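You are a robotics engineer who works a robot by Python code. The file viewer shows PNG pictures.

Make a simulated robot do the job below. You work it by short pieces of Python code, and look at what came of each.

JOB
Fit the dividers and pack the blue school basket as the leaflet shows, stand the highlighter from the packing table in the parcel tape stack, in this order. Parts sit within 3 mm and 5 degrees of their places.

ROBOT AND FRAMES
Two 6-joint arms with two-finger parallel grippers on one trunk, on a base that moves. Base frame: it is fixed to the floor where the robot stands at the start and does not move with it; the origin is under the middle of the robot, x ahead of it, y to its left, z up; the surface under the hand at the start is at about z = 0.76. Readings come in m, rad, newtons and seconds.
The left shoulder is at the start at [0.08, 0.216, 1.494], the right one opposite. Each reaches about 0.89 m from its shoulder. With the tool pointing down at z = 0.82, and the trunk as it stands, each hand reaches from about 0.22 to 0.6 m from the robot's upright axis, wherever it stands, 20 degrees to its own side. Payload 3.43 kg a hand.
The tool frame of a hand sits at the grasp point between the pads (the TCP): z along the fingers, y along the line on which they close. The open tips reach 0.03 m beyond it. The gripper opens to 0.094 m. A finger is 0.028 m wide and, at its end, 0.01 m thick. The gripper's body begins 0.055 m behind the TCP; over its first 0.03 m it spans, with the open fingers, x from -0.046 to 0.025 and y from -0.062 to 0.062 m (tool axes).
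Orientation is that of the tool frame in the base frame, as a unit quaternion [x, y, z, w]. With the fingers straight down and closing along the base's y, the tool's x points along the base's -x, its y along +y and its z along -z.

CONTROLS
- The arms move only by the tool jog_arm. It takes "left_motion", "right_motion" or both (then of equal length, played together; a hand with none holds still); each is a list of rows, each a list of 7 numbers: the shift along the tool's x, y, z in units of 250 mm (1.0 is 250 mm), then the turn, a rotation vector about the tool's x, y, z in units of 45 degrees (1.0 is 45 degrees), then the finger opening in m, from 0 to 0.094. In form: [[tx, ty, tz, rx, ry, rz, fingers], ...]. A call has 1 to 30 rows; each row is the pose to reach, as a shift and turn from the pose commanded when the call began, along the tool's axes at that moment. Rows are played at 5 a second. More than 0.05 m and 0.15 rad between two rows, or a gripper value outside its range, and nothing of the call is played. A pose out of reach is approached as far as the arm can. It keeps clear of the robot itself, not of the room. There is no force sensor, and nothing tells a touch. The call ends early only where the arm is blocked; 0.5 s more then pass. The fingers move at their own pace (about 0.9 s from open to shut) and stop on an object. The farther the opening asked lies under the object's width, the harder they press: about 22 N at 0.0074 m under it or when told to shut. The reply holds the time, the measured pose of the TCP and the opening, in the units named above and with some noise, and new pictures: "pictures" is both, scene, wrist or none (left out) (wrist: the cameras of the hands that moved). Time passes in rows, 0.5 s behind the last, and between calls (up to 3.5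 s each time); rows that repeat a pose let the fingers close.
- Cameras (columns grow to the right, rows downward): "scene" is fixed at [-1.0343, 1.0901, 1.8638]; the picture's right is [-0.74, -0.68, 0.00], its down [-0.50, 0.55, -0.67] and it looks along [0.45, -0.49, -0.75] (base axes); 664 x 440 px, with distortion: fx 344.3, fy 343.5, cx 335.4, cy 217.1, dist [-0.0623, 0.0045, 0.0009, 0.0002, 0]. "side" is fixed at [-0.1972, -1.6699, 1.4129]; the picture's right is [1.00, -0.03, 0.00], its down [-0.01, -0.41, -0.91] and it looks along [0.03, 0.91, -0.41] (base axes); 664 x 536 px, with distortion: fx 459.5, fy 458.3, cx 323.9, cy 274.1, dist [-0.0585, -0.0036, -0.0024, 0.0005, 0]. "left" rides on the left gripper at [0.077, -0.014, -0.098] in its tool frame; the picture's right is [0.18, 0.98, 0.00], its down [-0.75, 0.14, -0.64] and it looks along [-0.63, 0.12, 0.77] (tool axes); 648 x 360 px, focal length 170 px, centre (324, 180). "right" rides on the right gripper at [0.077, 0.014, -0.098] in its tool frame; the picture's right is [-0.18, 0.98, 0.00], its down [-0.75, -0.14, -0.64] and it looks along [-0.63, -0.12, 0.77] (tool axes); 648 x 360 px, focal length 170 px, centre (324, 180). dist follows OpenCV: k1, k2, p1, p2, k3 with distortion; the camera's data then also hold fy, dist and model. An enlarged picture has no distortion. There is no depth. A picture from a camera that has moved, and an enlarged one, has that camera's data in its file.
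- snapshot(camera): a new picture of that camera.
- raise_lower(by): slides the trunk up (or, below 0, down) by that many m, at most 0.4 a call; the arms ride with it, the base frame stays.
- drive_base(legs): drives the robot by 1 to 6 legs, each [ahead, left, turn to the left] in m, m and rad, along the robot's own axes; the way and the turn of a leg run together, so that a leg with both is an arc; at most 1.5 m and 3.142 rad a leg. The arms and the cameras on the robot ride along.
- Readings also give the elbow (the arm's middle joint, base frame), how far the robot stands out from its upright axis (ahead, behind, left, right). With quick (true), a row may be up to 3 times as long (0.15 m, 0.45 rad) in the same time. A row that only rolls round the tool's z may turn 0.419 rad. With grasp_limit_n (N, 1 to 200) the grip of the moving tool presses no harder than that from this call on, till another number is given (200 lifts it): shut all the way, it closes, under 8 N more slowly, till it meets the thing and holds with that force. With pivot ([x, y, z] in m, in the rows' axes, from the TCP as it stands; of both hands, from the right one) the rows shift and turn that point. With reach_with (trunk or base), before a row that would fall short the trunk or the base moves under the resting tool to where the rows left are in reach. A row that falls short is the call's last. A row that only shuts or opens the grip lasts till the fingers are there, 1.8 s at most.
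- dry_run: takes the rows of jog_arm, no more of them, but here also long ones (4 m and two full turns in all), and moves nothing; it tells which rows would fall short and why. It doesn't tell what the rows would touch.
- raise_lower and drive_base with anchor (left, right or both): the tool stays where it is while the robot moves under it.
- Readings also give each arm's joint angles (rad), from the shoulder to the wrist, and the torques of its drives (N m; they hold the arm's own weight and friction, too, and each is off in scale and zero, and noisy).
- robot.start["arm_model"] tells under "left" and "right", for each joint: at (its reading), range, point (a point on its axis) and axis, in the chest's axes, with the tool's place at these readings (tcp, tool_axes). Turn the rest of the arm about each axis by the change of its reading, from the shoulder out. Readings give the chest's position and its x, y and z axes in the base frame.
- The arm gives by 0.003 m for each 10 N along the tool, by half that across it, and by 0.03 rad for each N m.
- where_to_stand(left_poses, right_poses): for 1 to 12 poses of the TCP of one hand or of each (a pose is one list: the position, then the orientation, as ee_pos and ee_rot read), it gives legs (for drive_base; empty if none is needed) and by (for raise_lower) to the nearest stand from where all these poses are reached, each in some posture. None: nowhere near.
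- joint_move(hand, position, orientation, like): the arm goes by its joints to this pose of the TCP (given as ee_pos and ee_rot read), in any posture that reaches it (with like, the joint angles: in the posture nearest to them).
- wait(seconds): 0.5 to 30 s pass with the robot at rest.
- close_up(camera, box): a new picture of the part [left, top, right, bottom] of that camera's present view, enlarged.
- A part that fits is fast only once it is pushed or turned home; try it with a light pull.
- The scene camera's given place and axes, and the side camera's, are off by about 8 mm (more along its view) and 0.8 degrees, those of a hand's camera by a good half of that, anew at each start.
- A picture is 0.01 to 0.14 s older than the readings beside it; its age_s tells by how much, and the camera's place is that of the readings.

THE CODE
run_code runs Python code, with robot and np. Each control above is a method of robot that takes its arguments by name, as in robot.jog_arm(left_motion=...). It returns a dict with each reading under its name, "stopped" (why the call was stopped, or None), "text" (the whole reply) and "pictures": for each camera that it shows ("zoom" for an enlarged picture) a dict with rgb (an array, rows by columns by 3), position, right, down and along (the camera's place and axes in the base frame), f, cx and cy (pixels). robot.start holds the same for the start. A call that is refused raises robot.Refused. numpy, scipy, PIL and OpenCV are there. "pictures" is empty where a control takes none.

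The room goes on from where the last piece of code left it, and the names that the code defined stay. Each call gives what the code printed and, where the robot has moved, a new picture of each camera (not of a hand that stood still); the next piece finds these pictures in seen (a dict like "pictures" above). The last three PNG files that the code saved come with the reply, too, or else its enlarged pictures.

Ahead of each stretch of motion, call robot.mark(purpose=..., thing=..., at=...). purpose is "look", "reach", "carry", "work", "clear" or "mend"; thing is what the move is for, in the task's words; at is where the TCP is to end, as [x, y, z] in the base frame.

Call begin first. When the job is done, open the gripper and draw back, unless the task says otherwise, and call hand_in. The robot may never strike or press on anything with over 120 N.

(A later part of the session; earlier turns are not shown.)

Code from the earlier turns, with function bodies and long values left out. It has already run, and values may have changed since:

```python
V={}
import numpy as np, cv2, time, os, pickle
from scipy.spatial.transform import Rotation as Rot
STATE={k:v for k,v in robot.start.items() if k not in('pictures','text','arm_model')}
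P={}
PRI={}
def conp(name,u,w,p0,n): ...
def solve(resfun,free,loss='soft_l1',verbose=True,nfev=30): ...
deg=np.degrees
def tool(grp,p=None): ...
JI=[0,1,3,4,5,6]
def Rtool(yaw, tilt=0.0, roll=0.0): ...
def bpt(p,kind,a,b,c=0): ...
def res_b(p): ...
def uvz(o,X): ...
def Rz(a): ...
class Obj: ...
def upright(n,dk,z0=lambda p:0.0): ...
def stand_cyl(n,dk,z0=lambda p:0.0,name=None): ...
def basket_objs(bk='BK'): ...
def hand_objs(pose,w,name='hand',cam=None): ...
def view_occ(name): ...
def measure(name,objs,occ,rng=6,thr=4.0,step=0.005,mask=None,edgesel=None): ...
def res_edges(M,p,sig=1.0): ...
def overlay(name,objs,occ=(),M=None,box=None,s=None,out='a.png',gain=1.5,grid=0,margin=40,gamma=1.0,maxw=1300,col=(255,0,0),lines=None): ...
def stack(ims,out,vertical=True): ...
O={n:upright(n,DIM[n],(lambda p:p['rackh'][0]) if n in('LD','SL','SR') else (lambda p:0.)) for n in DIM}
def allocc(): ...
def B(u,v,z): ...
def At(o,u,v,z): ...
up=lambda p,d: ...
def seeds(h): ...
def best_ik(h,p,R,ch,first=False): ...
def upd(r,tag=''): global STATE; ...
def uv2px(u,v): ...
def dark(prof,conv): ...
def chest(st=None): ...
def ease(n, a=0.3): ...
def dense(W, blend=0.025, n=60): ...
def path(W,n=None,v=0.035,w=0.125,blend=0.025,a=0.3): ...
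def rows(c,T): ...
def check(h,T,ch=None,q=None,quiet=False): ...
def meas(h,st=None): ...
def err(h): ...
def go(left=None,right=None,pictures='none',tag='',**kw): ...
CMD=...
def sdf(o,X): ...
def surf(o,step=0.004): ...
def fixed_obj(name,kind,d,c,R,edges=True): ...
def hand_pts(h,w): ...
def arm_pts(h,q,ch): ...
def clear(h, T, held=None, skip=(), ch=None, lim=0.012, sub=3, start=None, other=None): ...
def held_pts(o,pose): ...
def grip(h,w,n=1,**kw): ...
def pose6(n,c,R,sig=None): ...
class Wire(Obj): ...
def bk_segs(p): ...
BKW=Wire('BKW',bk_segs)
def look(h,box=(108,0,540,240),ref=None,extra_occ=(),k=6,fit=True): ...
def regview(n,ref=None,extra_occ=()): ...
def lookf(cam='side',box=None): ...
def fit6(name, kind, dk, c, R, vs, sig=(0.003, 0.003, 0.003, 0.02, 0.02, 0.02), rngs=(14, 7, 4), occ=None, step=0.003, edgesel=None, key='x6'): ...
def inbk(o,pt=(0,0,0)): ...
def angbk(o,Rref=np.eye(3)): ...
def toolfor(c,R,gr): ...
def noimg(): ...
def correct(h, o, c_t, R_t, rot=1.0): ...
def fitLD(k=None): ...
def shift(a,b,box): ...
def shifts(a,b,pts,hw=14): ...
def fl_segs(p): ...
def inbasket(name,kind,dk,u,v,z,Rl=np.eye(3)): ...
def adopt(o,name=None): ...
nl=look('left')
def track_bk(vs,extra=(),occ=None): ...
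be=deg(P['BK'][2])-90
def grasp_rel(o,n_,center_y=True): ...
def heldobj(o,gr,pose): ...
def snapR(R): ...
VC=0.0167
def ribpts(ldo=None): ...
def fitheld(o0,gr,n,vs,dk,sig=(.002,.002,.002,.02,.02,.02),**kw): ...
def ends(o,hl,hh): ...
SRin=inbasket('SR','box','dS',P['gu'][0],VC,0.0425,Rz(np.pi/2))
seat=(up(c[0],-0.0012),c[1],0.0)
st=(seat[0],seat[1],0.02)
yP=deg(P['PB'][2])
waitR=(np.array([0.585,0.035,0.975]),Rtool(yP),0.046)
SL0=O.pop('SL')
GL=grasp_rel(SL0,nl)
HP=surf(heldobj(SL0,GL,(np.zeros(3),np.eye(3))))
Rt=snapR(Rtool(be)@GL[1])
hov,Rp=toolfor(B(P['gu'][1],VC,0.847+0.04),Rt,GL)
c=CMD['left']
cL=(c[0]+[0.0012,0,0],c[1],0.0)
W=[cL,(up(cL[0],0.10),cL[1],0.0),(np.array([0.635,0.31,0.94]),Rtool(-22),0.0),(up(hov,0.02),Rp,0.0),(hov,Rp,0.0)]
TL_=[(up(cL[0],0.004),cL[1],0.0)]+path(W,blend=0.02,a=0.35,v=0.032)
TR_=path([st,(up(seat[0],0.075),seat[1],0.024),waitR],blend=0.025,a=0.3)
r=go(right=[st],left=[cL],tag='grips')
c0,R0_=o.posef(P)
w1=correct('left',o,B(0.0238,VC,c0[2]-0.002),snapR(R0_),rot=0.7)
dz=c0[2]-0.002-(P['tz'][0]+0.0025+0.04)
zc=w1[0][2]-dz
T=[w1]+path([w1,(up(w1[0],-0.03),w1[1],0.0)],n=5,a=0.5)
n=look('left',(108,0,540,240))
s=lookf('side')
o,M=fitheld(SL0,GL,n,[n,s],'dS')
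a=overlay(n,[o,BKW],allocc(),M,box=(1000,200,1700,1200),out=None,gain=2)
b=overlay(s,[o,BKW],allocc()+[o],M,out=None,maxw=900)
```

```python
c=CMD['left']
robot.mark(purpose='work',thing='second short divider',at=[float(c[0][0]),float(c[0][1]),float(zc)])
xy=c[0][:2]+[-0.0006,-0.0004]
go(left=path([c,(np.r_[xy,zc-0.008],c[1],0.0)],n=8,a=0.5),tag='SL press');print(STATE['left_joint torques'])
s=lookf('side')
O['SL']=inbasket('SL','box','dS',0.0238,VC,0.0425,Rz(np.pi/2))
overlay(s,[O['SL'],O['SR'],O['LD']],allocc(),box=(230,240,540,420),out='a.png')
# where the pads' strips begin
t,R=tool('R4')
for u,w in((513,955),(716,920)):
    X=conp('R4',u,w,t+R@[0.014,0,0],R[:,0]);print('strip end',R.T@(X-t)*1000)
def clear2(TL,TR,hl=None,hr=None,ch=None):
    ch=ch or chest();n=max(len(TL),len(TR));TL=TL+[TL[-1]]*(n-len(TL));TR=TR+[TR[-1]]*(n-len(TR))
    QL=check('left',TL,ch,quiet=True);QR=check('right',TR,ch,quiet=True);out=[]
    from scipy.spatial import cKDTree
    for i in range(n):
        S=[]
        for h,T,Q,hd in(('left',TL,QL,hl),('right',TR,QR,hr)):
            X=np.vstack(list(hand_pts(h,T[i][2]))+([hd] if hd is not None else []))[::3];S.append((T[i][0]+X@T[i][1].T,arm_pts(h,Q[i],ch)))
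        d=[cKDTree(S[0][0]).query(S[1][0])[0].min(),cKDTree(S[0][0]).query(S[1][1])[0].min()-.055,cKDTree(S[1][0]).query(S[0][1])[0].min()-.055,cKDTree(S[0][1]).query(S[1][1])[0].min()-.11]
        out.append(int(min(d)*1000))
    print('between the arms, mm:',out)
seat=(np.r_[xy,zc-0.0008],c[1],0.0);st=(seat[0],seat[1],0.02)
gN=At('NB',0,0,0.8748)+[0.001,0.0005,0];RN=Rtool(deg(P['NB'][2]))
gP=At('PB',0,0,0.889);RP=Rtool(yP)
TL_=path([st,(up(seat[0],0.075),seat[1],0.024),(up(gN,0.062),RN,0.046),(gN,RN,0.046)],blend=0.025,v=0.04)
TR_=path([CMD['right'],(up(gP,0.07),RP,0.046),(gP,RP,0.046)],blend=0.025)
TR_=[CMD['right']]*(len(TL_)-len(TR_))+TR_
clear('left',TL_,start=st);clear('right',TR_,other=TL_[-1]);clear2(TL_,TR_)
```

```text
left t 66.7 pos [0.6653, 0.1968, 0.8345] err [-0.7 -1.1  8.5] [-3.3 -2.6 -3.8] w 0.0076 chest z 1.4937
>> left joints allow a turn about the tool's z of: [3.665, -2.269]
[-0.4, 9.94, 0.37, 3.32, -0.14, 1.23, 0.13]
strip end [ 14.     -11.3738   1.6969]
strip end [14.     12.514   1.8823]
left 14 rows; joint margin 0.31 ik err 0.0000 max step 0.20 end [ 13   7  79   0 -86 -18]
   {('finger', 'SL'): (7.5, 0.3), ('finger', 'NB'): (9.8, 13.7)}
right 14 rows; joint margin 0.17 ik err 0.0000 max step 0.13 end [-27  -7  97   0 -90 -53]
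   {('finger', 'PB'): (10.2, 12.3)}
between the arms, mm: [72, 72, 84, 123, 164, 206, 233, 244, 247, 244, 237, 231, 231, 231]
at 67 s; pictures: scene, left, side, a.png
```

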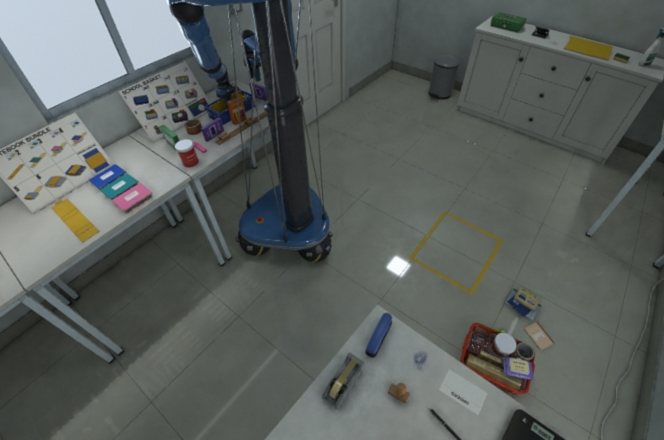

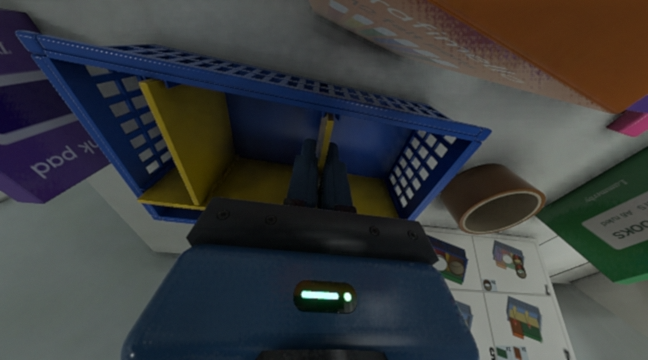

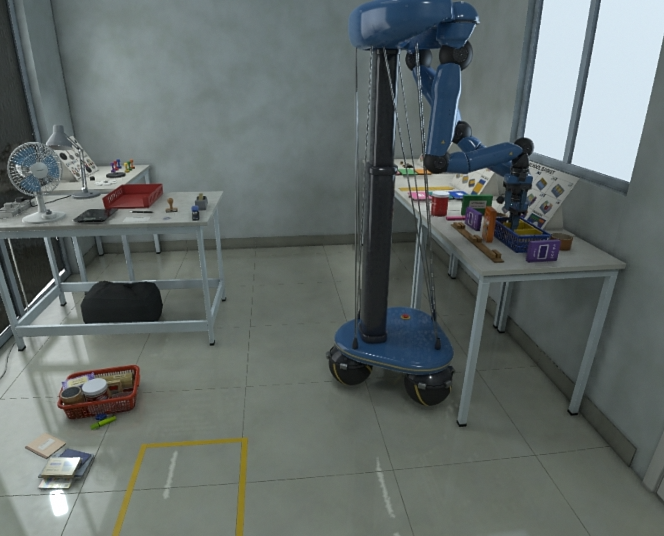

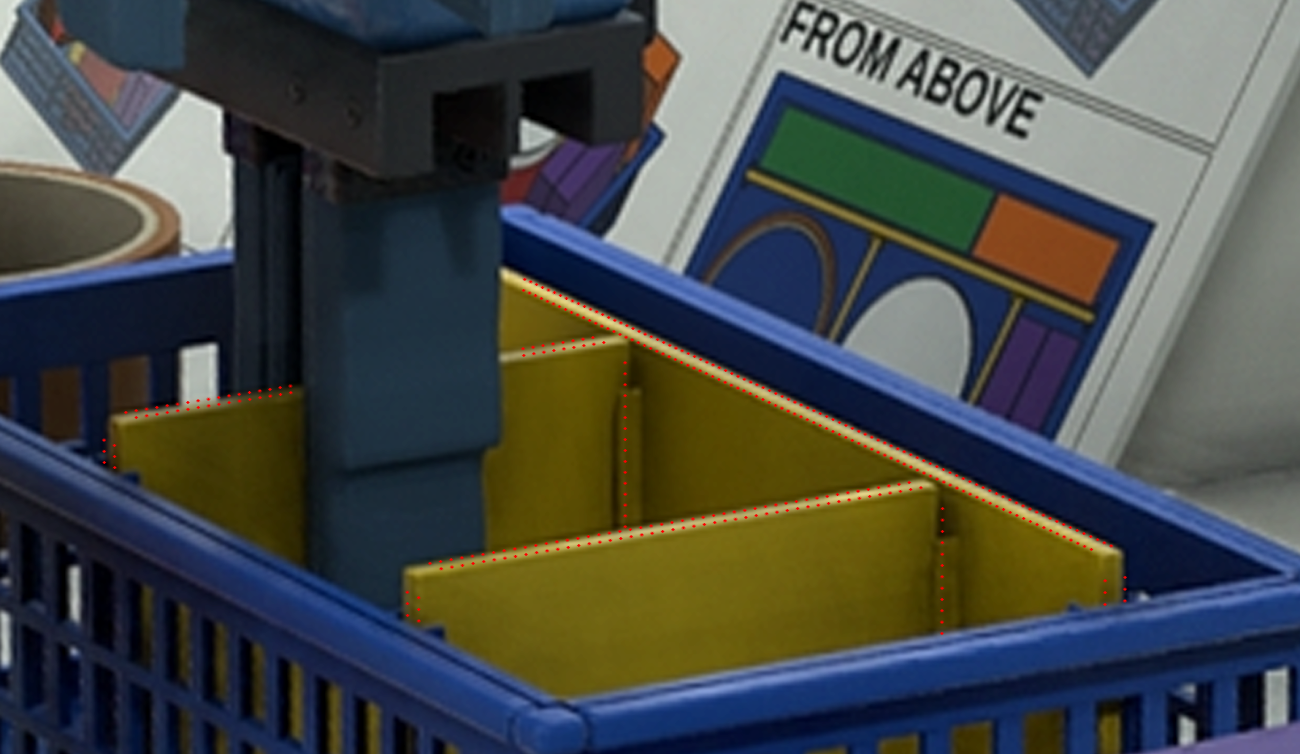

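```python
go(left=[(np.r_[xy,zc-0.004],seat[1],0.0),seat],tag='SL ease')
robot.mark(purpose='clear',thing='second short divider',at=up(seat[0],0.075).tolist())
grip('left',0.02)
robot.mark(purpose='reach',thing='felt pens and notebooks',at=gP.tolist())
go(left=TL_,right=TR_,tag='PB NB reach')
nr=look('right');nl=look('left');s=lookf('side')
M=track_bk([nr,nl,s])
for n_,k in((nr,'PB'),(nl,'NB')):
    t,R=tool(n_);c,Ro=O[k].posef(P);print(k,'in tool',R.T@(c-t)*1000,Rot.from_matrix(R.T@Ro).as_euler('xyz',degrees=True))
stack([overlay(nl,list(O.values())+[BKW],allocc(),box=(0,0,2592,1440),out=None,maxw=1000),overlay(nr,list(O.values())+[BKW],allocc(),box=(0,0,2592,1440),out=None,maxw=1000)],'a.png');
```

```text
left t 67.3 pos [0.6654, 0.1973, 0.8346] err [-0.6 -0.6  1.4] [-3.3 -2.6 -3.8] w 0.0076 chest z 1.4934
>> left joints allow a turn about the tool's z of: [3.665, -2.269]
left t 68.0 pos [0.666, 0.1982, 0.8317] err [ 0.   0.3 -1.5] [0.6 1.6 0.2] w 0.0194 chest z 1.4935
>> left joints allow a turn about the tool's z of: [3.665, -2.269]
left t 71.7 pos [0.6371, 0.59, 0.8741] err [-1.5 -0.6 -0.7] [ 0.   8.  -0.2] w 0.0459 chest z 1.4936
right t 71.7 pos [0.5637, 0.2078, 0.8899] err [ 0.2 -2.   0.9] [-0.1 -2.8 -1.6] w 0.0456 chest z 1.4936
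>> left joints allow a turn about the tool's z of: [2.618, -3.316]
>> right joints allow a turn about the tool's z of: [3.84, -1.92]
R39 cam-vs-ee [ 1.3  1.5 -0. ] [-1.   0.4 -3. ]
R39 pts 418 med px 0.81 vw [ 0.   0.7 -1.  -1.9  2.3 -1.7] sd [0.  0.  0.1 0.4 0.3 0.3] 
   tool-cmd [ 0.8 -0.6 -0.2] [-2.6 -0.3 -4.8]
L40 cam-vs-ee [ 0.8 -1.7  0.3] [ 1.1 -1.   1. ]
L40 pts 297 med px 0.59 vw [-0.1  0.4  0.3  1.6 -1.2 -0.8] sd [0.  0.  0.1 0.6 0.6 0.3] 
   tool-cmd [-1.2 -1.  -0.2] [ 2.2  6.3 -0.5]
BK [ 683.7  174.9 1653. ] moved [-0.2  0.6  2.7] sd [0.  0.1 0.6] [('R39', 82, 0.88), ('L40', 4, 1.49), ('S41', 182, 0.31)]
PB in tool [-0.367   0.9329 59.1196] [-179.9684    0.0895  179.842 ]
NB in tool [-0.5324  0.1809 63.1414] [179.7477   0.3556 179.9324]
at 72 s; pictures: scene, right, left, side, a.png
```

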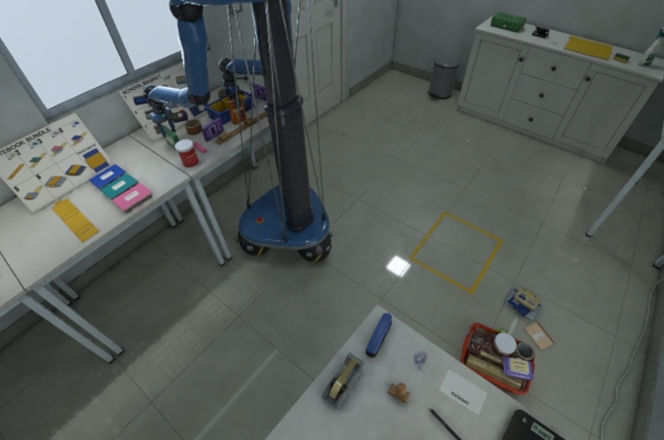

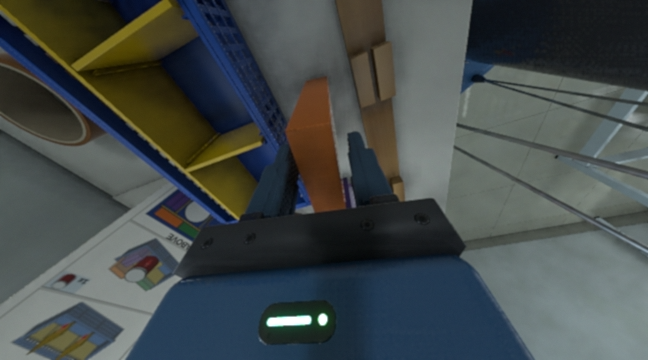

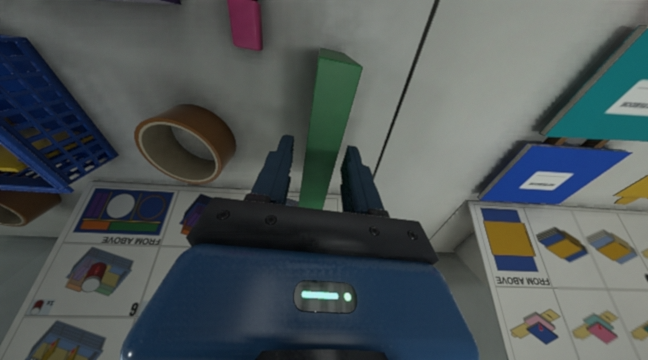

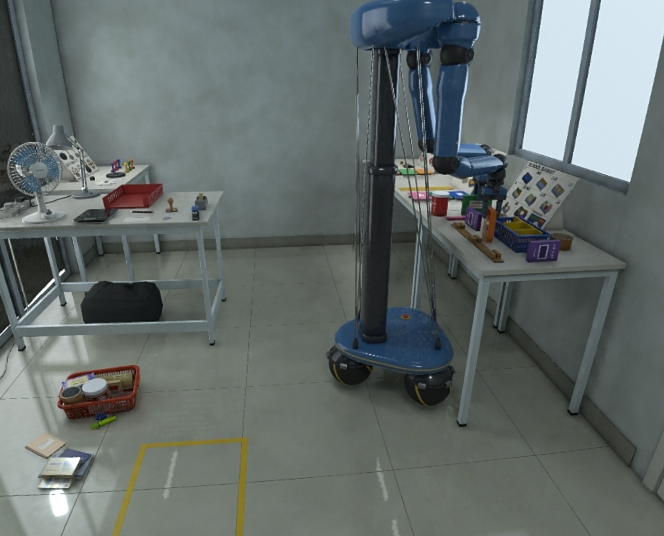

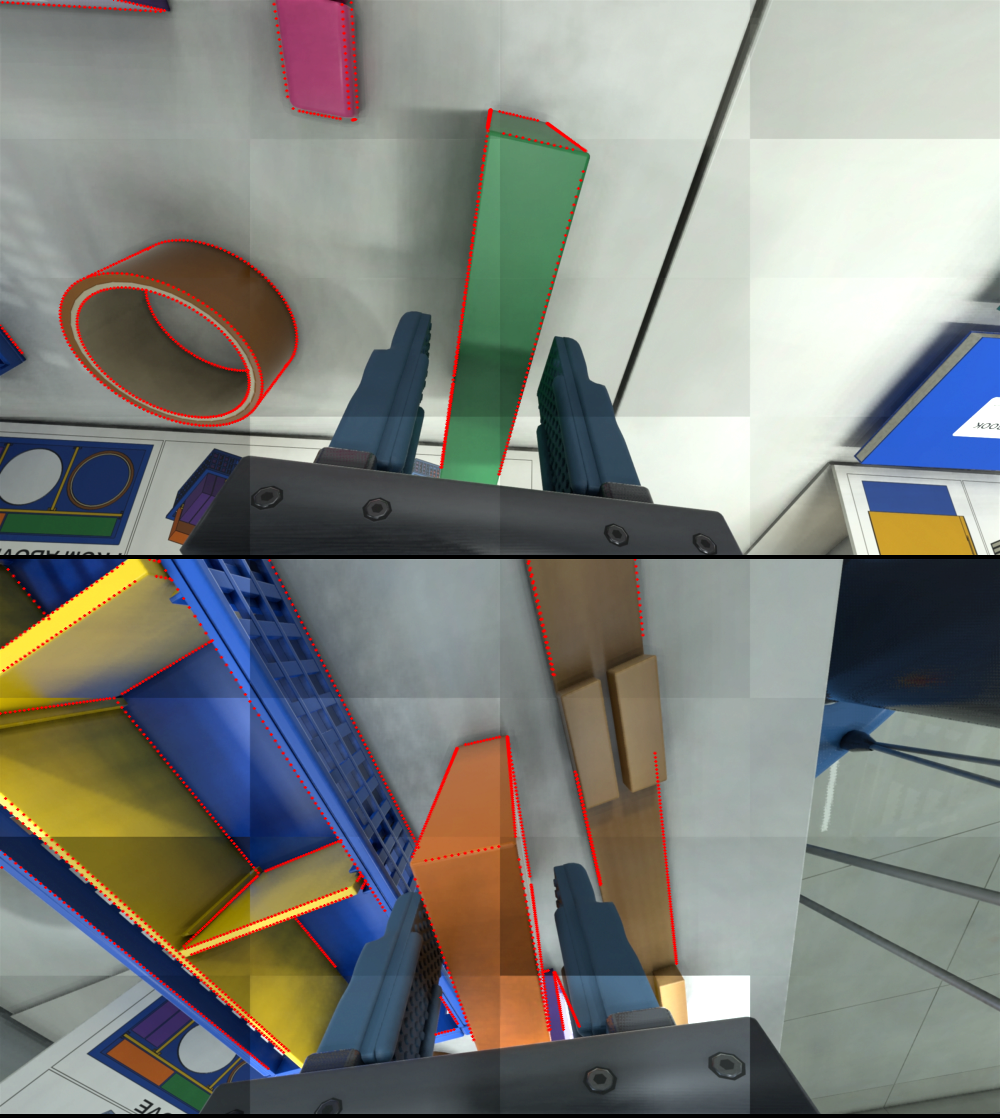

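```python
INB={'LD','SL','SR'}
def refs(): return [o for k,o in O.items() if k!='HL' and k not in INB]+[BKW]
def regview(n,ref=None,extra_occ=()):
    ref=refs() if ref is None else ref;h=V[n]['cam']
    for rng in(12,6,4):
        M=measure(n,ref,allocc()+list(extra_occ),rng=rng,step=0.005)
        sd=solve(lambda p:res_edges(M,p,max(rng/3,1.5)),['vw_'+n],loss='cauchy',verbose=False)
    V[n]['M']=M;t,R=tool(n);r=res_edges(M,P)
    print(n,'pts',len(r),'med px %.2f'%np.median(np.abs(r)),'vw',(P['vw_'+n]*1000).round(1),'tool-cmd',((t-CMD[h][0])*1000).round(1),(Rot.from_matrix(R@CMD[h][1].T).as_rotvec()*1000).round(1))
def track_bk(vs,extra=()):
    ref=refs();occ=allocc()+list(extra);b0=P['BK'].copy();PRI['BK']=(b0.copy(),np.array([.002,.002,.01]))
    for rng in(6,3):
        M=sum([measure(v,ref,occ,rng=rng,step=0.005) for v in vs],[])
        sd=solve(lambda p:res_edges(M,p,1.3),['BK']+['vw_'+v for v in vs],loss='cauchy',verbose=False)
    print('BK',(P['BK']*1000).round(1),'moved',((P['BK']-b0)*1000).round(1),'sd',(sd['BK']*1000).round(1),[(m[0],len(m[2]),round(float(np.median(np.abs(res_edges([m],P)))),2)) for m in M if m[1] is BKW])
    return M
M=track_bk([nr,nl,s]);be=deg(P['BK'][2])-90
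PB0=O.pop('PB');GP=grasp_rel(PB0,nr);HP=surf(heldobj(PB0,GP,(np.zeros(3),np.eye(3))))
GN=grasp_rel(O['NB'],nl)
ZF=P['tz'][0]+0.0025
hov,Rp=toolfor(B(-0.0753,-0.0499,0.848+P['dPB'][2]/2),snapR(Rtool(be+90)@GP[1]),GP)
c=CMD['right'];c=(c[0],c[1],0.0)
T=path([c,(up(c[0],0.104),c[1],0.0),(up(hov,0.018),Rp,0.0),(hov,Rp,0.0)],blend=0.015,a=0.35,v=0.03)
clear('right',T,held=HP,start=c)
r=grip('right',0.0)
if 0.026<r['right_width']<0.032:
    robot.mark(purpose='carry',thing='felt pens',at=up(hov,ZF-0.848).tolist())
    go(right=T,tag='PB carry')
    n=look('right',extra_occ=[heldobj(PB0,GP,meas('right'))]);s=lookf('side')
    M=track_bk([n,s],extra=[heldobj(PB0,GP,tool(n))])
    o,M=fitheld(PB0,GP,n,[n,s],'dPB');ends(o,.0407,.0697)
    overlay(n,[o,O['LD'],O['SR'],BKW],allocc()+[o],M,box=(500,0,2100,1400),out='a.png',gain=2)
    overlay(s,[o,O['LD'],O['SR'],BKW],allocc()+[o],M,out='b.png')
```

```text
BK [ 683.8  174.6 1648.1] moved [ 0.2 -0.3 -4.9] sd [0.1 0.2 0.9] [('R39', 82, 0.22), ('L40', 4, 0.07), ('S41', 184, 0.19)]
right 12 rows; joint margin 0.10 ik err 0.0000 max step 0.11 end [  -3   14   88    0 -102  -86]
   {('held', 'table'): (4.0, 0.3), ('held', 'LD'): (6.1, 12.0), ('held', 'SR'): (8.8, 12.0)}
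right t 73.2 pos [0.563, 0.2085, 0.8905] err [-0.5 -1.3  1.5] [-0.1 -2.8 -1.6] w 0.0295 chest z 1.4936
>> right joints allow a turn about the tool's z of: [3.84, -1.92]
right t 75.9 pos [0.7403, 0.1048, 0.9784] err [0.9 1.8 1.4] [3.5 1.5 3.3] w 0.0295 chest z 1.4936
>> right joints allow a turn about the tool's z of: [4.363, -1.396]
R42 cam-vs-ee [ 0.1 -0.2 -0. ] [-0.5 -1.8 -0.1]
R42 pts 292 med px 0.48 vw [ 0.6 -1.7 -0.2  0.6  0.6  0.8] tool-cmd [1.5 0.  1.2] [3.9 1.2 4.1]
BK [ 684.   175.  1648.1] moved [ 0.1  0.3 -0. ] sd [0.1 0.1 0.7] [('R42', 101, 0.21), ('S43', 202, 0.3)]
PB [('R42', 164, 0.74), ('S43', 175, 0.37)] shift [ 0.3  0.2 -0.2 -0.5  0.5 -8.7] sd [0.  0.  0.1 0.5 0.7 1.2]
  in tool [-0.6  0.2 59.5] was [-0.3  0.  59.3] centre uvz [-74.9 -51.1 158.9] ang [ 0.07 -0.16 -0.29]
  bottom end [-115.4  -50.9   89. ] top [-115.8  -51.   228.4]
  bottom end [-34.  -51.3  89.3] top [-34.4 -51.4 228.7]
at 76 s; pictures: scene, right, side, a.png, b.png
```

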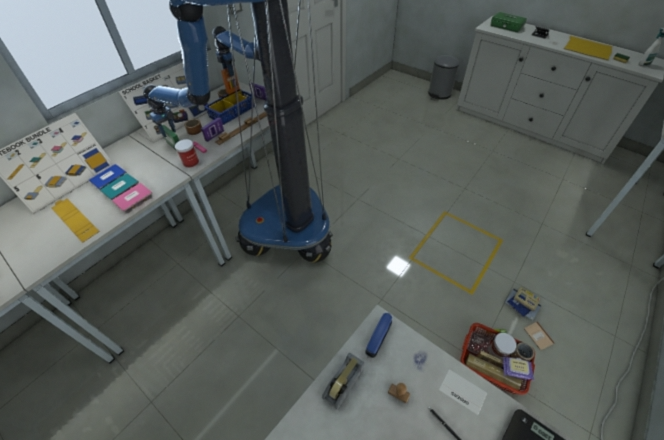

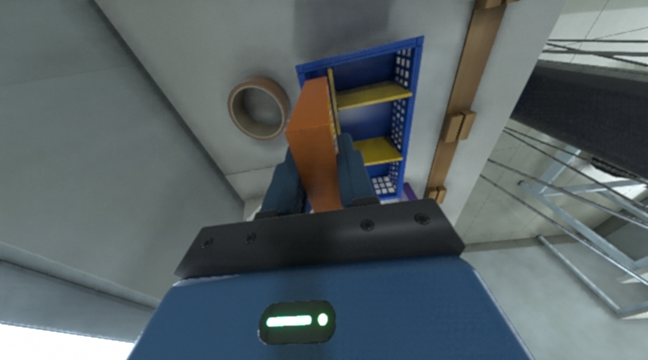

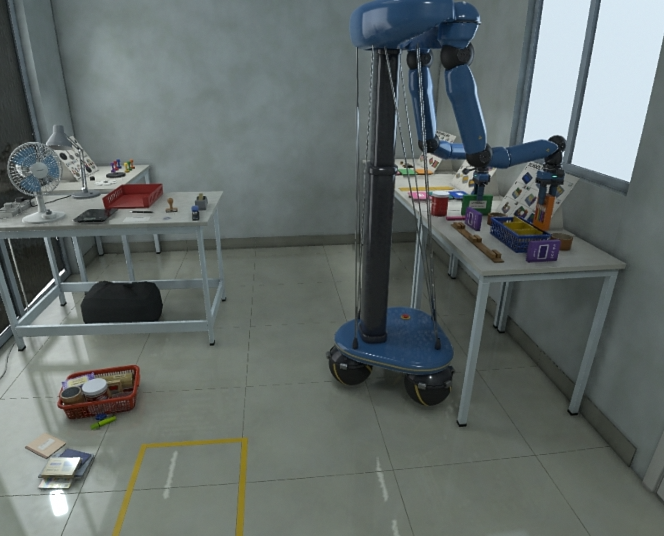

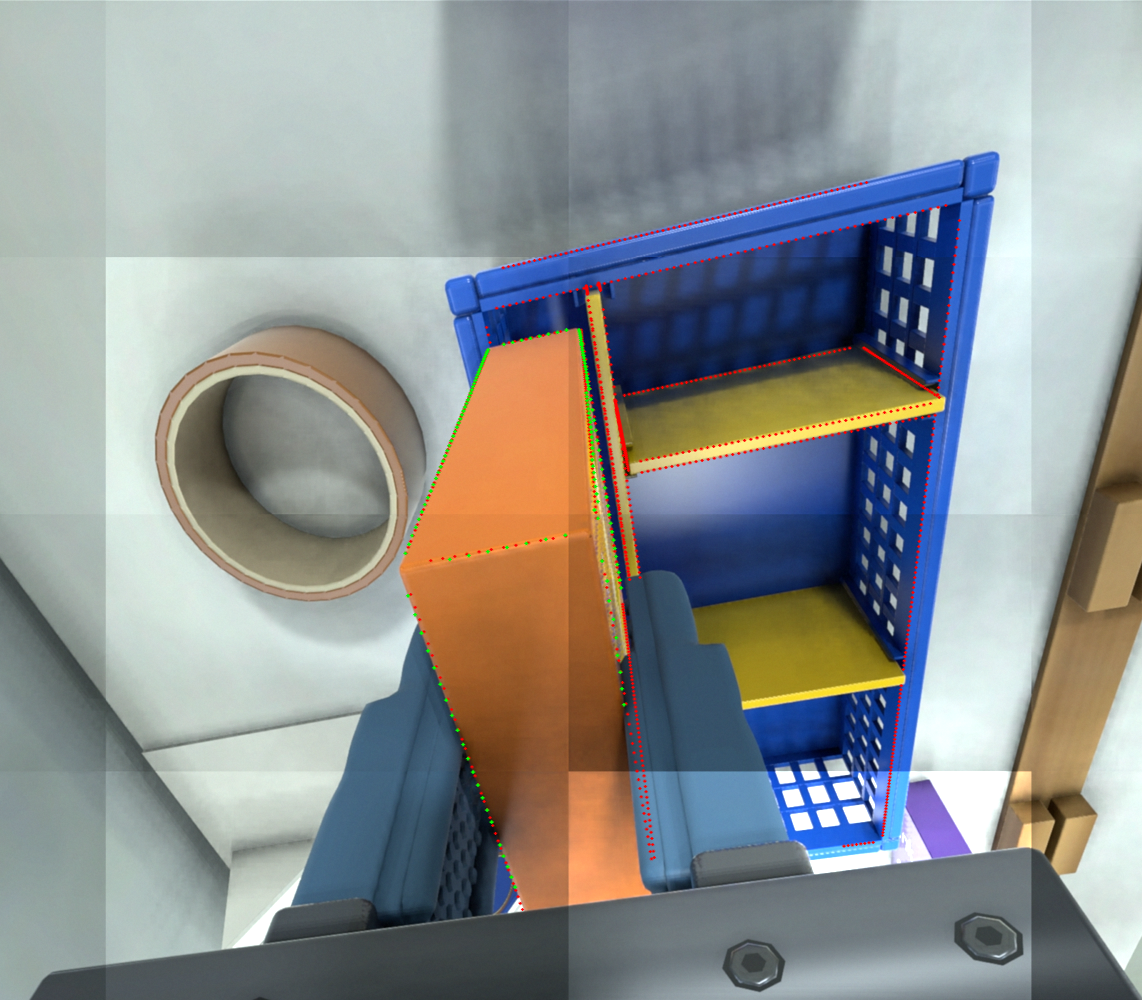

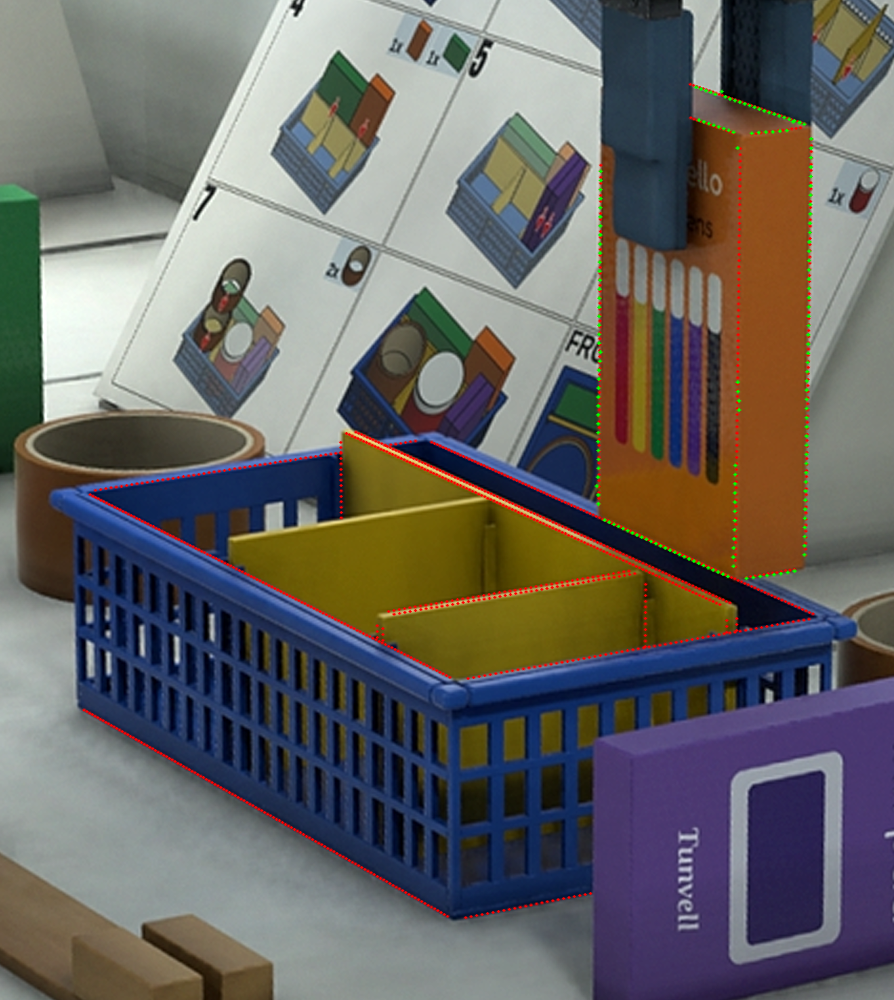

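```python
def lower_in(h,o,tgt,first=0.028,rot=0.7,drop=0.002,n=5):
    c0,R0_=o.posef(P)
    w1=correct(h,o,B(tgt[0],tgt[1],c0[2]-drop),snapR(R0_) if o.kind=='box' else Rot.align_vectors([[0,0,1]],[R0_[:,2]])[0].as_matrix()@R0_,rot=rot)
    print('trim',((w1[0]-CMD[h][0])*1000).round(1),(Rot.from_matrix(w1[1]@CMD[h][1].T).as_rotvec()*1000).round(1))
    return [w1]+path([w1,(up(w1[0],-first),w1[1],w1[2])],n=n,a=0.5)
tq0=STATE['right_joint torques']
go(right=lower_in('right',o,(-0.0754,-0.0499)),tag='PB enter');print(tq0,STATE['right_joint torques'])
n=look('right',(108,0,432,240),extra_occ=[heldobj(PB0,GP,meas('right'))]);s=lookf('side')
o,M=fitheld(PB0,GP,n,[n,s],'dPB');ends(o,.0407,.0697)
overlay(n,[o,O['LD'],BKW],allocc()+[o],M,box=(800,100,1700,1100),out='a.png',gain=2);
```

```text
trim [-1.3 -0.5 -2. ] [-1.8 -1.1  3.6]
right t 77.4 pos [0.7376, 0.1027, 0.948] err [-0.6  0.2  1. ] [ 5.3  2.6 -0.3] w 0.0295 chest z 1.4936
>> right joints allow a turn about the tool's z of: [4.363, -1.396]
[0.81, 15.55, -0.21, 6.06, -0.05, -0.04, 0.08] [1.24, 15.26, -0.22, 5.92, 0.05, -0.15, -0.02]
R44 cam-vs-ee [-0.2  0.1  0.4] [-0.9 -1.1 -0.2]
R44 pts 265 med px 0.45 vw [ 0.1  0.5  0.2 -2.4  0.1  0.3] tool-cmd [-0.5  0.8  1.3] [ 2.4  2.1 -0.1]
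PB [('R44', 145, 0.73), ('S45', 132, 0.46)] shift [ 0.1  0.3  0.1  1.2  3.  -8.1] sd [0.1 0.1 0.2 0.6 0.9 1.5]
  in tool [-0.5  0.3 59.2] was [-0.3  0.  59.3] centre uvz [-75.  -47.6 129.3] ang [ 0.13  0.13 -0.26]
  bottom end [-115.9  -47.3   59.7] top [-115.6  -47.6  199.1]
  bottom end [-34.5 -47.6  59.5] top [-34.2 -47.9 198.9]
at 77 s; pictures: scene, right, side, a.png
```

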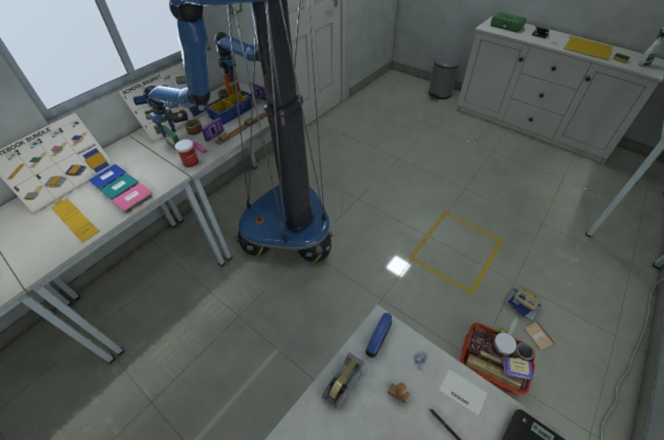

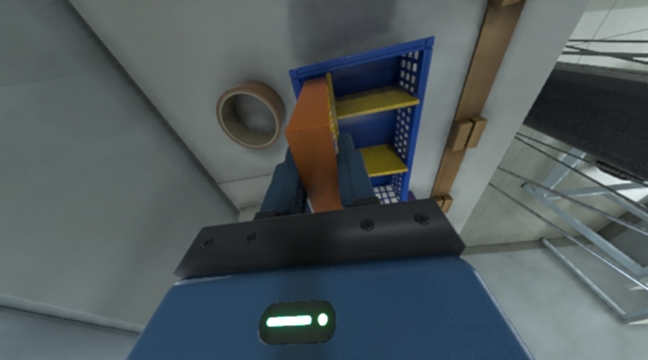

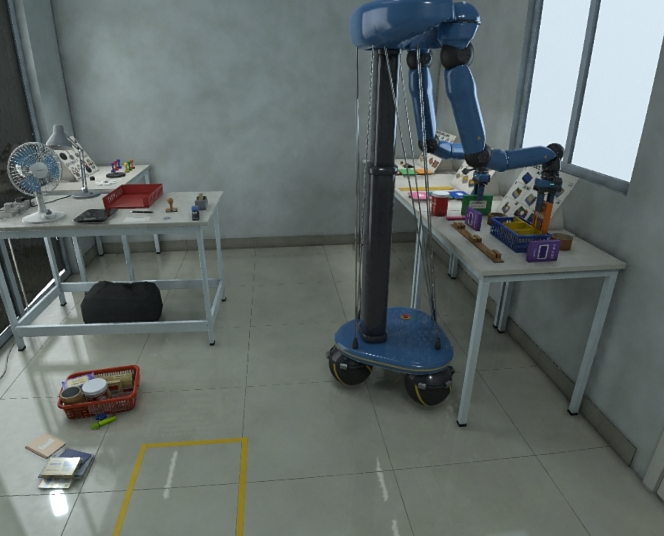

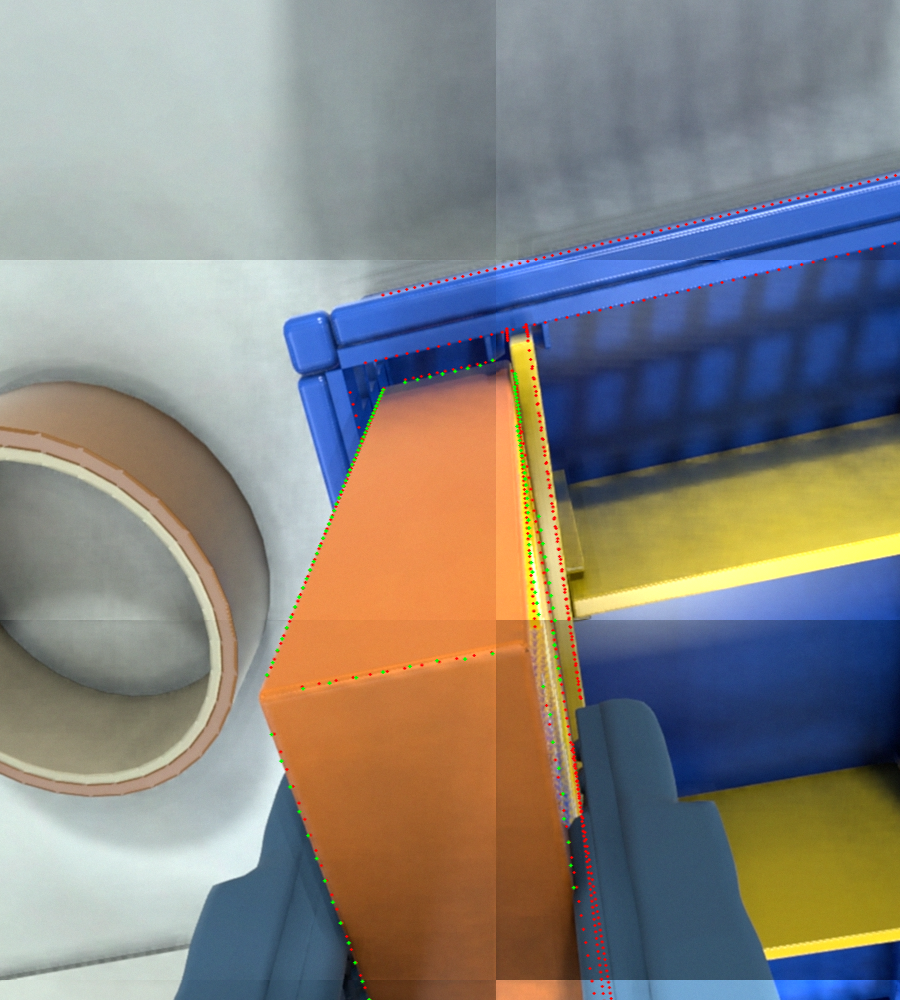

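```python
def seat_path(h,o,tgt,hh,gain=0.8,over=0.001,n=8,zf=None):
    c0,R0_=o.posef(P);zf=ZF if zf is None else zf;t=B(tgt[0],tgt[1],zf+hh-over);d=t-c0;d[:2]*=gain;c=CMD[h]
    print('seat move',(d*1000).round(1))
    return path([c,(c[0]+[d[0],d[1],d[2]*0.4],c[1],c[2]),(c[0]+d,c[1],c[2])],n=n,a=0.5,blend=0.005)
go(right=seat_path('right',o,(-0.0754,-0.0499),.0697),tag='PB seat');print(STATE['right_joint torques'])
n=look('right',(108,0,432,240),extra_occ=[heldobj(PB0,GP,meas('right'))]);s=lookf('side')
M=track_bk([n,s],extra=[heldobj(PB0,GP,tool(n))])
o,M=fitheld(PB0,GP,n,[n,s],'dPB');ends(o,.0407,.0697)
stack([overlay(n,[o,O['LD'],BKW],allocc()+[o],M,box=(800,100,1700,1100),out=None,gain=2),overlay(s,[o,BKW],allocc()+[o],M,out=None,maxw=800)],'a.png',False);
```

```text
seat move [  1.9  -0.1 -58.1]
right t 79.4 pos [0.7397, 0.1032, 0.8915] err [-0.3  0.8  2.6] [-0.1 -3.3 -0.3] w 0.0295 chest z 1.494
>> right joints allow a turn about the tool's z of: [4.538, -1.396]
[0.87, 13.04, -0.1, 4.42, 0.15, 0.31, 0.06]
R46 cam-vs-ee [ 0.1 -0.  -0.5] [ 0.   0.4 -1.4]
R46 pts 228 med px 0.57 vw [ 0.4 -0.5  0.7 -2.3  1.7  2.4] tool-cmd [0.2 0.3 3.1] [-2.4 -1.4  1.4]
BK [ 683.9  175.2 1648.7] moved [-0.   0.2  0.6] sd [0.1 0.1 1.1] [('R46', 53, 0.77), ('S47', 177, 0.23)]
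PB [('R46', 120, 0.41), ('S47', 87, 0.47)] shift [ 0.6  0.1 -0.1 -2.3 -1.6  0.5] sd [0.1 0.  0.2 0.7 1.4 1.5]
  in tool [-1.   0.1 59.4] was [-0.3  0.  59.3] centre uvz [-75.8 -50.5  72.9] ang [-0.21  0.22  0.24]
  bottom end [-116.8  -50.9    3.3] top [-116.2  -50.4  142.7]
  bottom end [-35.4 -50.6   3. ] top [-34.8 -50.1 142.4]
at 79 s; pictures: scene, right, side, a.png
```

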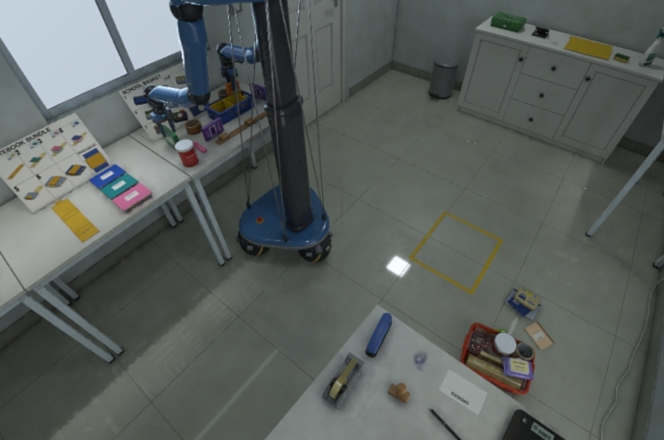

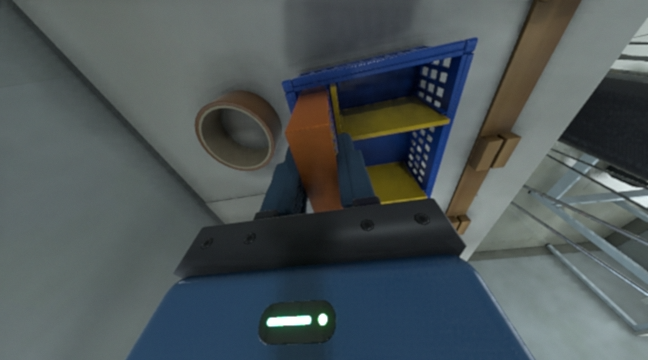

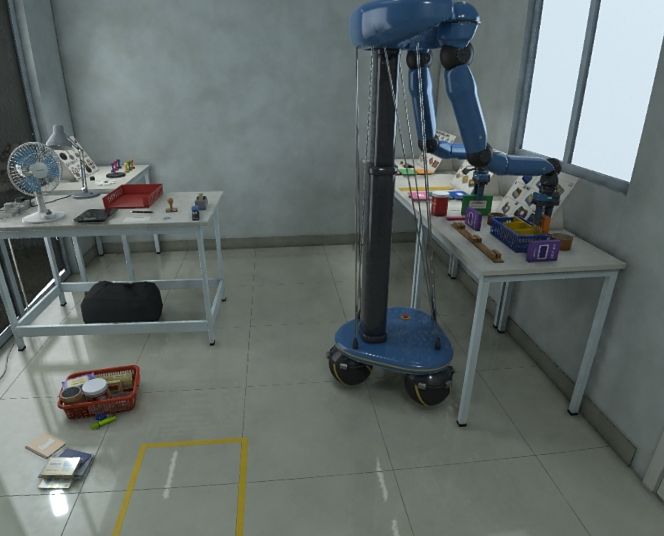

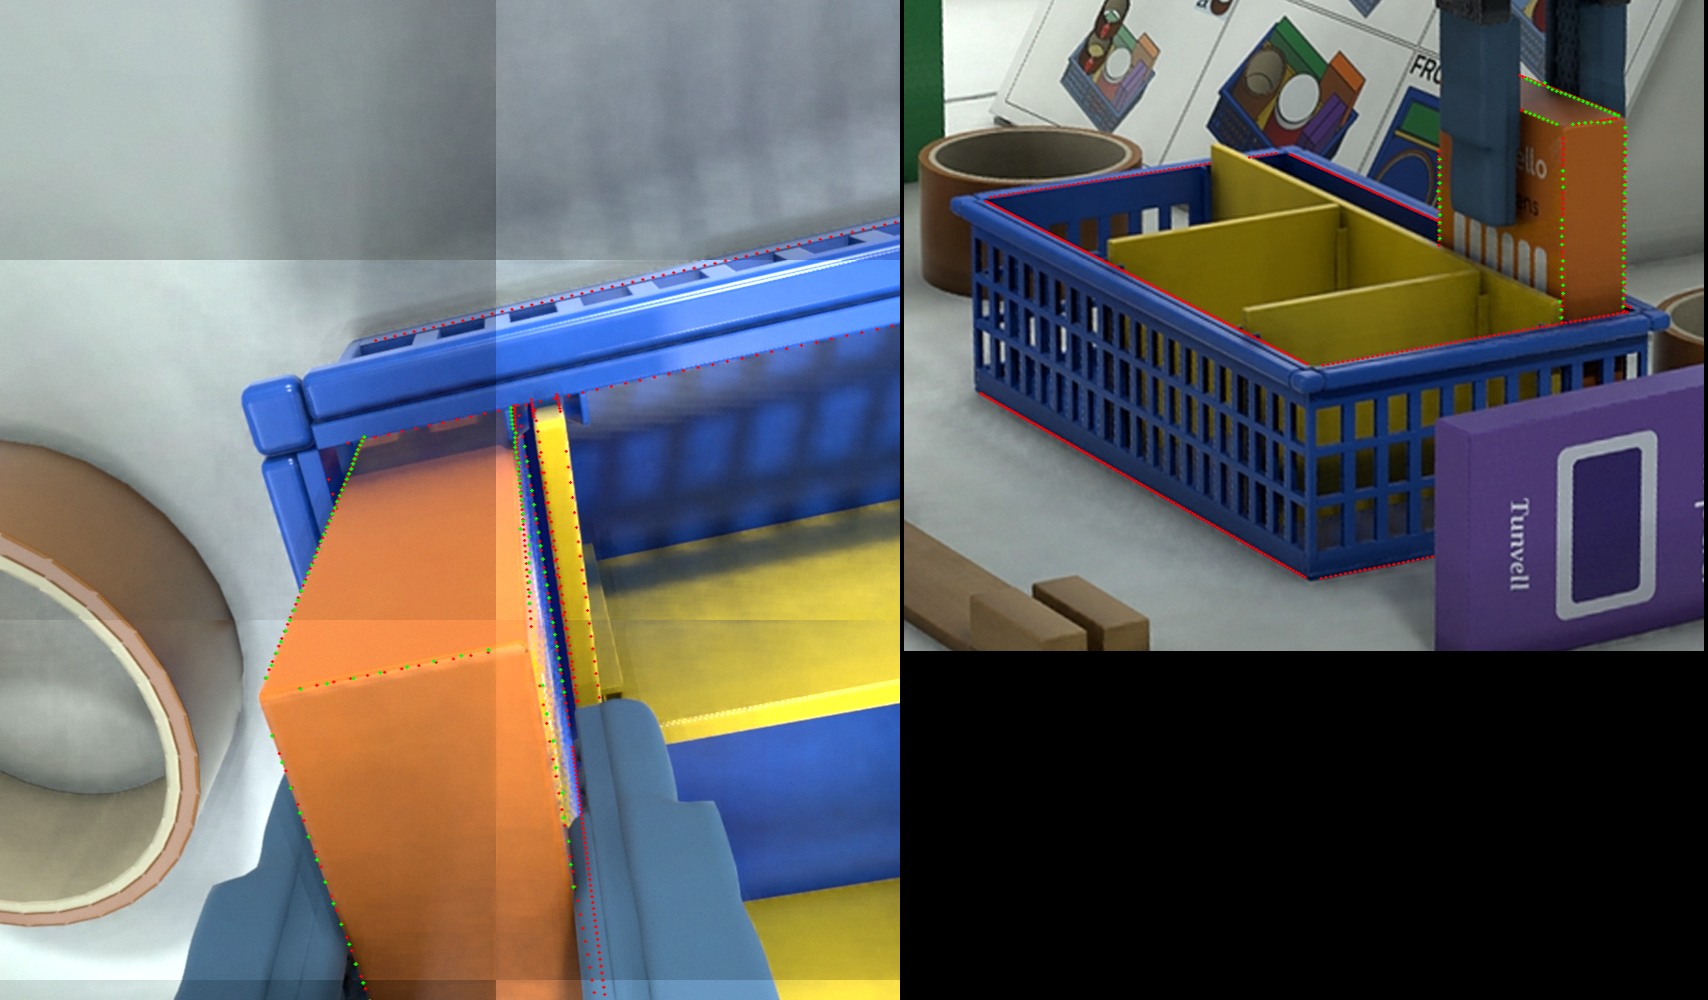

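```python
O['PB']=inbasket('PB','box','dPB',-0.0761,-0.0507,0.0025+0.0697);INB.add('PB')
be=deg(P['BK'][2])-90
def relpose(o,pose):
    c,Ro=o.posef(P);return pose[1].T@(c-pose[0]),pose[1].T@Ro
hI=P['dI'][0]/2
gIR=(At('IR',0.050,0,P['tz'][0]+0.04065+0.015),Rtool(deg(P['IR'][2]),30))
gIL=(At('IL',-hI-0.007,0,P['tz'][0]+0.0813-0.025),Rtool(deg(P['IL'][2])))
GIR=relpose(O['IR'],gIR);GIL=relpose(O['IL'],gIL)
RpIR=Rtool(be,-60);RpIL=Rtool(be,-90)@Rz(np.pi)
pIR=toolfor(B(-0.110,0.017,ZF+hI),snapR(RpIR@GIR[1]),GIR);pIL=toolfor(B(-0.0886,0.017,ZF+hI+0.0105),snapR(RpIL@GIL[1]),GIL)
print(snapR(RpIR@GIR[1]).round(2),snapR(RpIL@GIL[1]).round(2),pIR[0],pIL[0])
K2=[('IRg','right',*gIR,0.03),('IRp','right',*pIR,0.088),('ILg','left',*gIL,0.09),('ILp','left',*pIL,0.078),
('JRg','left',np.r_[P['JR'],0.883],Rtool(0),0.045),('JRp','left',B(-.0253,.017,0.885),Rtool(be-45),0.088),
('TLg','left',np.r_[P['TL'],0.818],Rtool(0),0.09),('TLp','left',B(.074,.017,0.82),Rtool(be),0.09),
('TRg','right',np.r_[P['TR'],0.818],Rtool(90),0.12),('TRp','right',B(.074,.017,0.868),Rtool(be),0.07),
('HLg','left',At('HL',0.045,0,0.797),Rtool(1,30),0.02),('HLp','left',B(.074,.03,0.885),Rtool(-20,-60),0.11)]
ch0=chest();print(ch0)
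for cz in(1.39,1.40,1.41,1.42):
    print(cz)
    for n_,h,p,R,l in K2:
        oo=[]
        for d in(0,l):
            q,m=best_ik(h,up(p,d),R,(ch0[0],ch0[1],cz,ch0[3]))
            oo.append((round(float(m),2),None if q is None else np.round(deg(q[JI])).astype(int).tolist()))
        print(' ',n_,oo)
```

```text
[[ 0.   -0.08 -1.  ]
 [ 0.    1.   -0.08]
 [ 1.    0.    0.  ]] [[ 0.    0.08 -1.  ]
 [ 0.   -1.   -0.08]
 [-1.    0.    0.  ]] [0.6606 0.063  0.8745] [0.6583 0.0843 0.9042]
(0.2009, 0.2511, 1.494, np.float64(0.08339867916834552))
1.39
  IRg [(0.13, [11, 41, 28, -7, -98, -13]), (0.12, [11, 36, 42, -7, -108, -15])]
  IRp [(0.65, [3, -26, 110, 5, -24, -6]), (0.36, [3, -27, 126, 3, -39, -4])]
  ILg [(0.34, [-32, -3, 99, 0, -96, 125]), (0.05, [-32, -1, 113, 0, -112, 125])]
  ILp [(0.4, [-69, 23, 43, 81, 71, 116]), (0.66, [-69, 16, 68, 88, 69, 96])]
  JRg [(0.16, [30, -20, 126, 0, -106, -35]), (0.01, [30, -18, 133, 0, -115, -35])]
  JRp [(0.31, [-43, 27, 70, 0, -97, -2]), (0.05, [-43, 30, 82, 0, -112, -2])]
  TLg [(0.38, [-10, 12, 81, 0, -93, 5]), (0.11, [-10, 13, 96, 0, -109, 5])]
  TLp [(0.41, [-34, 17, 75, 0, -91, 34]), (0.13, [-34, 17, 90, 0, -107, 34])]
  TRg [(0.4, [-2, 36, 43, 0, -79, -83]), (0.21, [-2, 34, 69, 0, -103, -83])]
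  TRp [(0.22, [-25, 10, 93, 0, -103, 25]), (0.0, [-25, 12, 102, 0, -115, 25])]
  HLg [(-0.0, [0, 9, 76, -2, -115, -5]), (-0.07, [0, 9, 80, -2, -119, -5])]
  HLp [(0.79, [-42, -13, 102, -27, -33, 32]), (0.45, [-42, -12, 121, -19, -52, 21])]
1.4
  IRg [(-0.13, [11, 48, 12, -7, -89, -12]), (0.17, [11, 38, 38, -7, -105, -14])]
  IRp [(0.69, [3, -26, 108, 6, -22, -6]), (0.39, [3, -27, 125, 3, -37, -4])]
  ILg [(0.37, [-32, -3, 97, 0, -94, 125]), (0.09, [-32, -2, 112, 0, -110, 125])]
  ILp [(0.3, [-69, 25, 37, 80, 72, 120]), (0.66, [-69, 16, 66, 87, 69, 99])]
  JRg [(0.19, [30, -20, 124, 0, -104, -35]), (0.04, [30, -18, 131, 0, -113, -35])]
  JRp [(0.34, [-43, 27, 68, 0, -96, -2]), (0.08, [-43, 29, 81, 0, -110, -2])]
  TLg [(0.42, [-10, 12, 79, 0, -91, 5]), (0.14, [-10, 13, 95, 0, -107, 5])]
  TLp [(0.44, [-34, 17, 73, 0, -90, 34]), (0.16, [-34, 17, 89, 0, -106, 34])]
  TRg [(0.33, [-2, 37, 39, 0, -76, -83]), (0.24, [-2, 33, 68, 0, -101, -83])]
  TRp [(0.25, [-25, 10, 91, 0, -101, 25]), (0.03, [-25, 12, 101, 0, -113, 25])]
  HLg [(0.03, [0, 9, 74, -2, -113, -5]), (-0.03, [0, 9, 78, -2, -117, -5])]
  HLp [(0.82, [-42, -12, 100, -29, -32, 34]), (0.48, [-42, -12, 119, -19, -50, 21])]
1.41
  IRg [(-9.0, None), (0.23, [11, 39, 34, -7, -102, -14])]
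  IRp [(0.71, [3, -25, 106, 6, -20, -7]), (0.42, [3, -27, 123, 4, -36, -4])]
  ILg [(0.4, [-32, -3, 95, 0, -92, 125]), (0.12, [-32, -2, 110, 0, -108, 125])]
  ILp [(0.19, [-69, 27, 31, 79, 72, 124]), (0.66, [-69, 17, 63, 86, 69, 101])]
  JRg [(0.22, [30, -20, 122, 0, -102, -35]), (0.08, [30, -19, 130, 0, -111, -35])]
  JRp [(0.37, [-43, 28, 66, 0, -94, -2]), (0.11, [-43, 29, 80, 0, -109, -2])]
  TLg [(0.45, [-10, 12, 77, 0, -89, 5]), (0.17, [-10, 12, 93, 0, -105, 5])]
  TLp [(0.48, [-34, 17, 71, 0, -88, 34]), (0.19, [-34, 17, 87, 0, -104, 34])]
  TRg [(0.25, [-2, 39, 34, 0, -73, -83]), (0.27, [-2, 33, 66, 0, -99, -83])]
  TRp [(0.28, [-25, 10, 89, 0, -99, 25]), (0.06, [-25, 11, 100, 0, -111, 25])]
  HLg [(0.07, [0, 10, 71, -2, -111, -4]), (-0.0, [0, 9, 76, -2, -115, -5])]
  HLp [(0.86, [-42, -12, 98, -30, -30, 35]), (0.51, [-42, -12, 118, -20, -48, 22])]
1.42
  IRg [(-9.0, None), (0.13, [11, 41, 28, -7, -98, -13])]
  IRp [(0.72, [3, -25, 103, 7, -19, -7]), (0.45, [3, -27, 121, 4, -34, -4])]
  ILg [(0.43, [-32, -3, 93, 0, -90, 125]), (0.15, [-32, -2, 109, 0, -106, 125])]
  ILp [(-0.01, [-69, 32, 19, 77, 74, 131]), (0.66, [-69, 18, 60, 85, 70, 103])]
  JRg [(0.26, [30, -20, 121, 0, -100, -35]), (0.11, [30, -19, 128, 0, -109, -35])]
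  JRp [(0.4, [-43, 28, 64, 0, -92, -2]), (0.14, [-43, 29, 79, 0, -107, -2])]
  TLg [(0.48, [-10, 12, 75, 0, -87, 5]), (0.2, [-10, 12, 92, 0, -104, 5])]
  TLp [(0.51, [-34, 17, 68, 0, -86, 34]), (0.22, [-34, 17, 86, 0, -102, 34])]
  TRg [(0.15, [-2, 41, 28, 0, -69, -83]), (0.3, [-2, 33, 65, 0, -98, -83])]
  TRp [(0.31, [-25, 10, 88, 0, -97, 25]), (0.09, [-25, 11, 99, 0, -110, 25])]
  HLg [(0.1, [0, 10, 69, -2, -109, -4]), (0.03, [0, 9, 74, -2, -113, -5])]
  HLp [(0.9, [-42, -12, 96, -32, -29, 37]), (0.54, [-42, -13, 116, -20, -47, 23])]
at 79 s; pictures: none, as the robot has not moved
```

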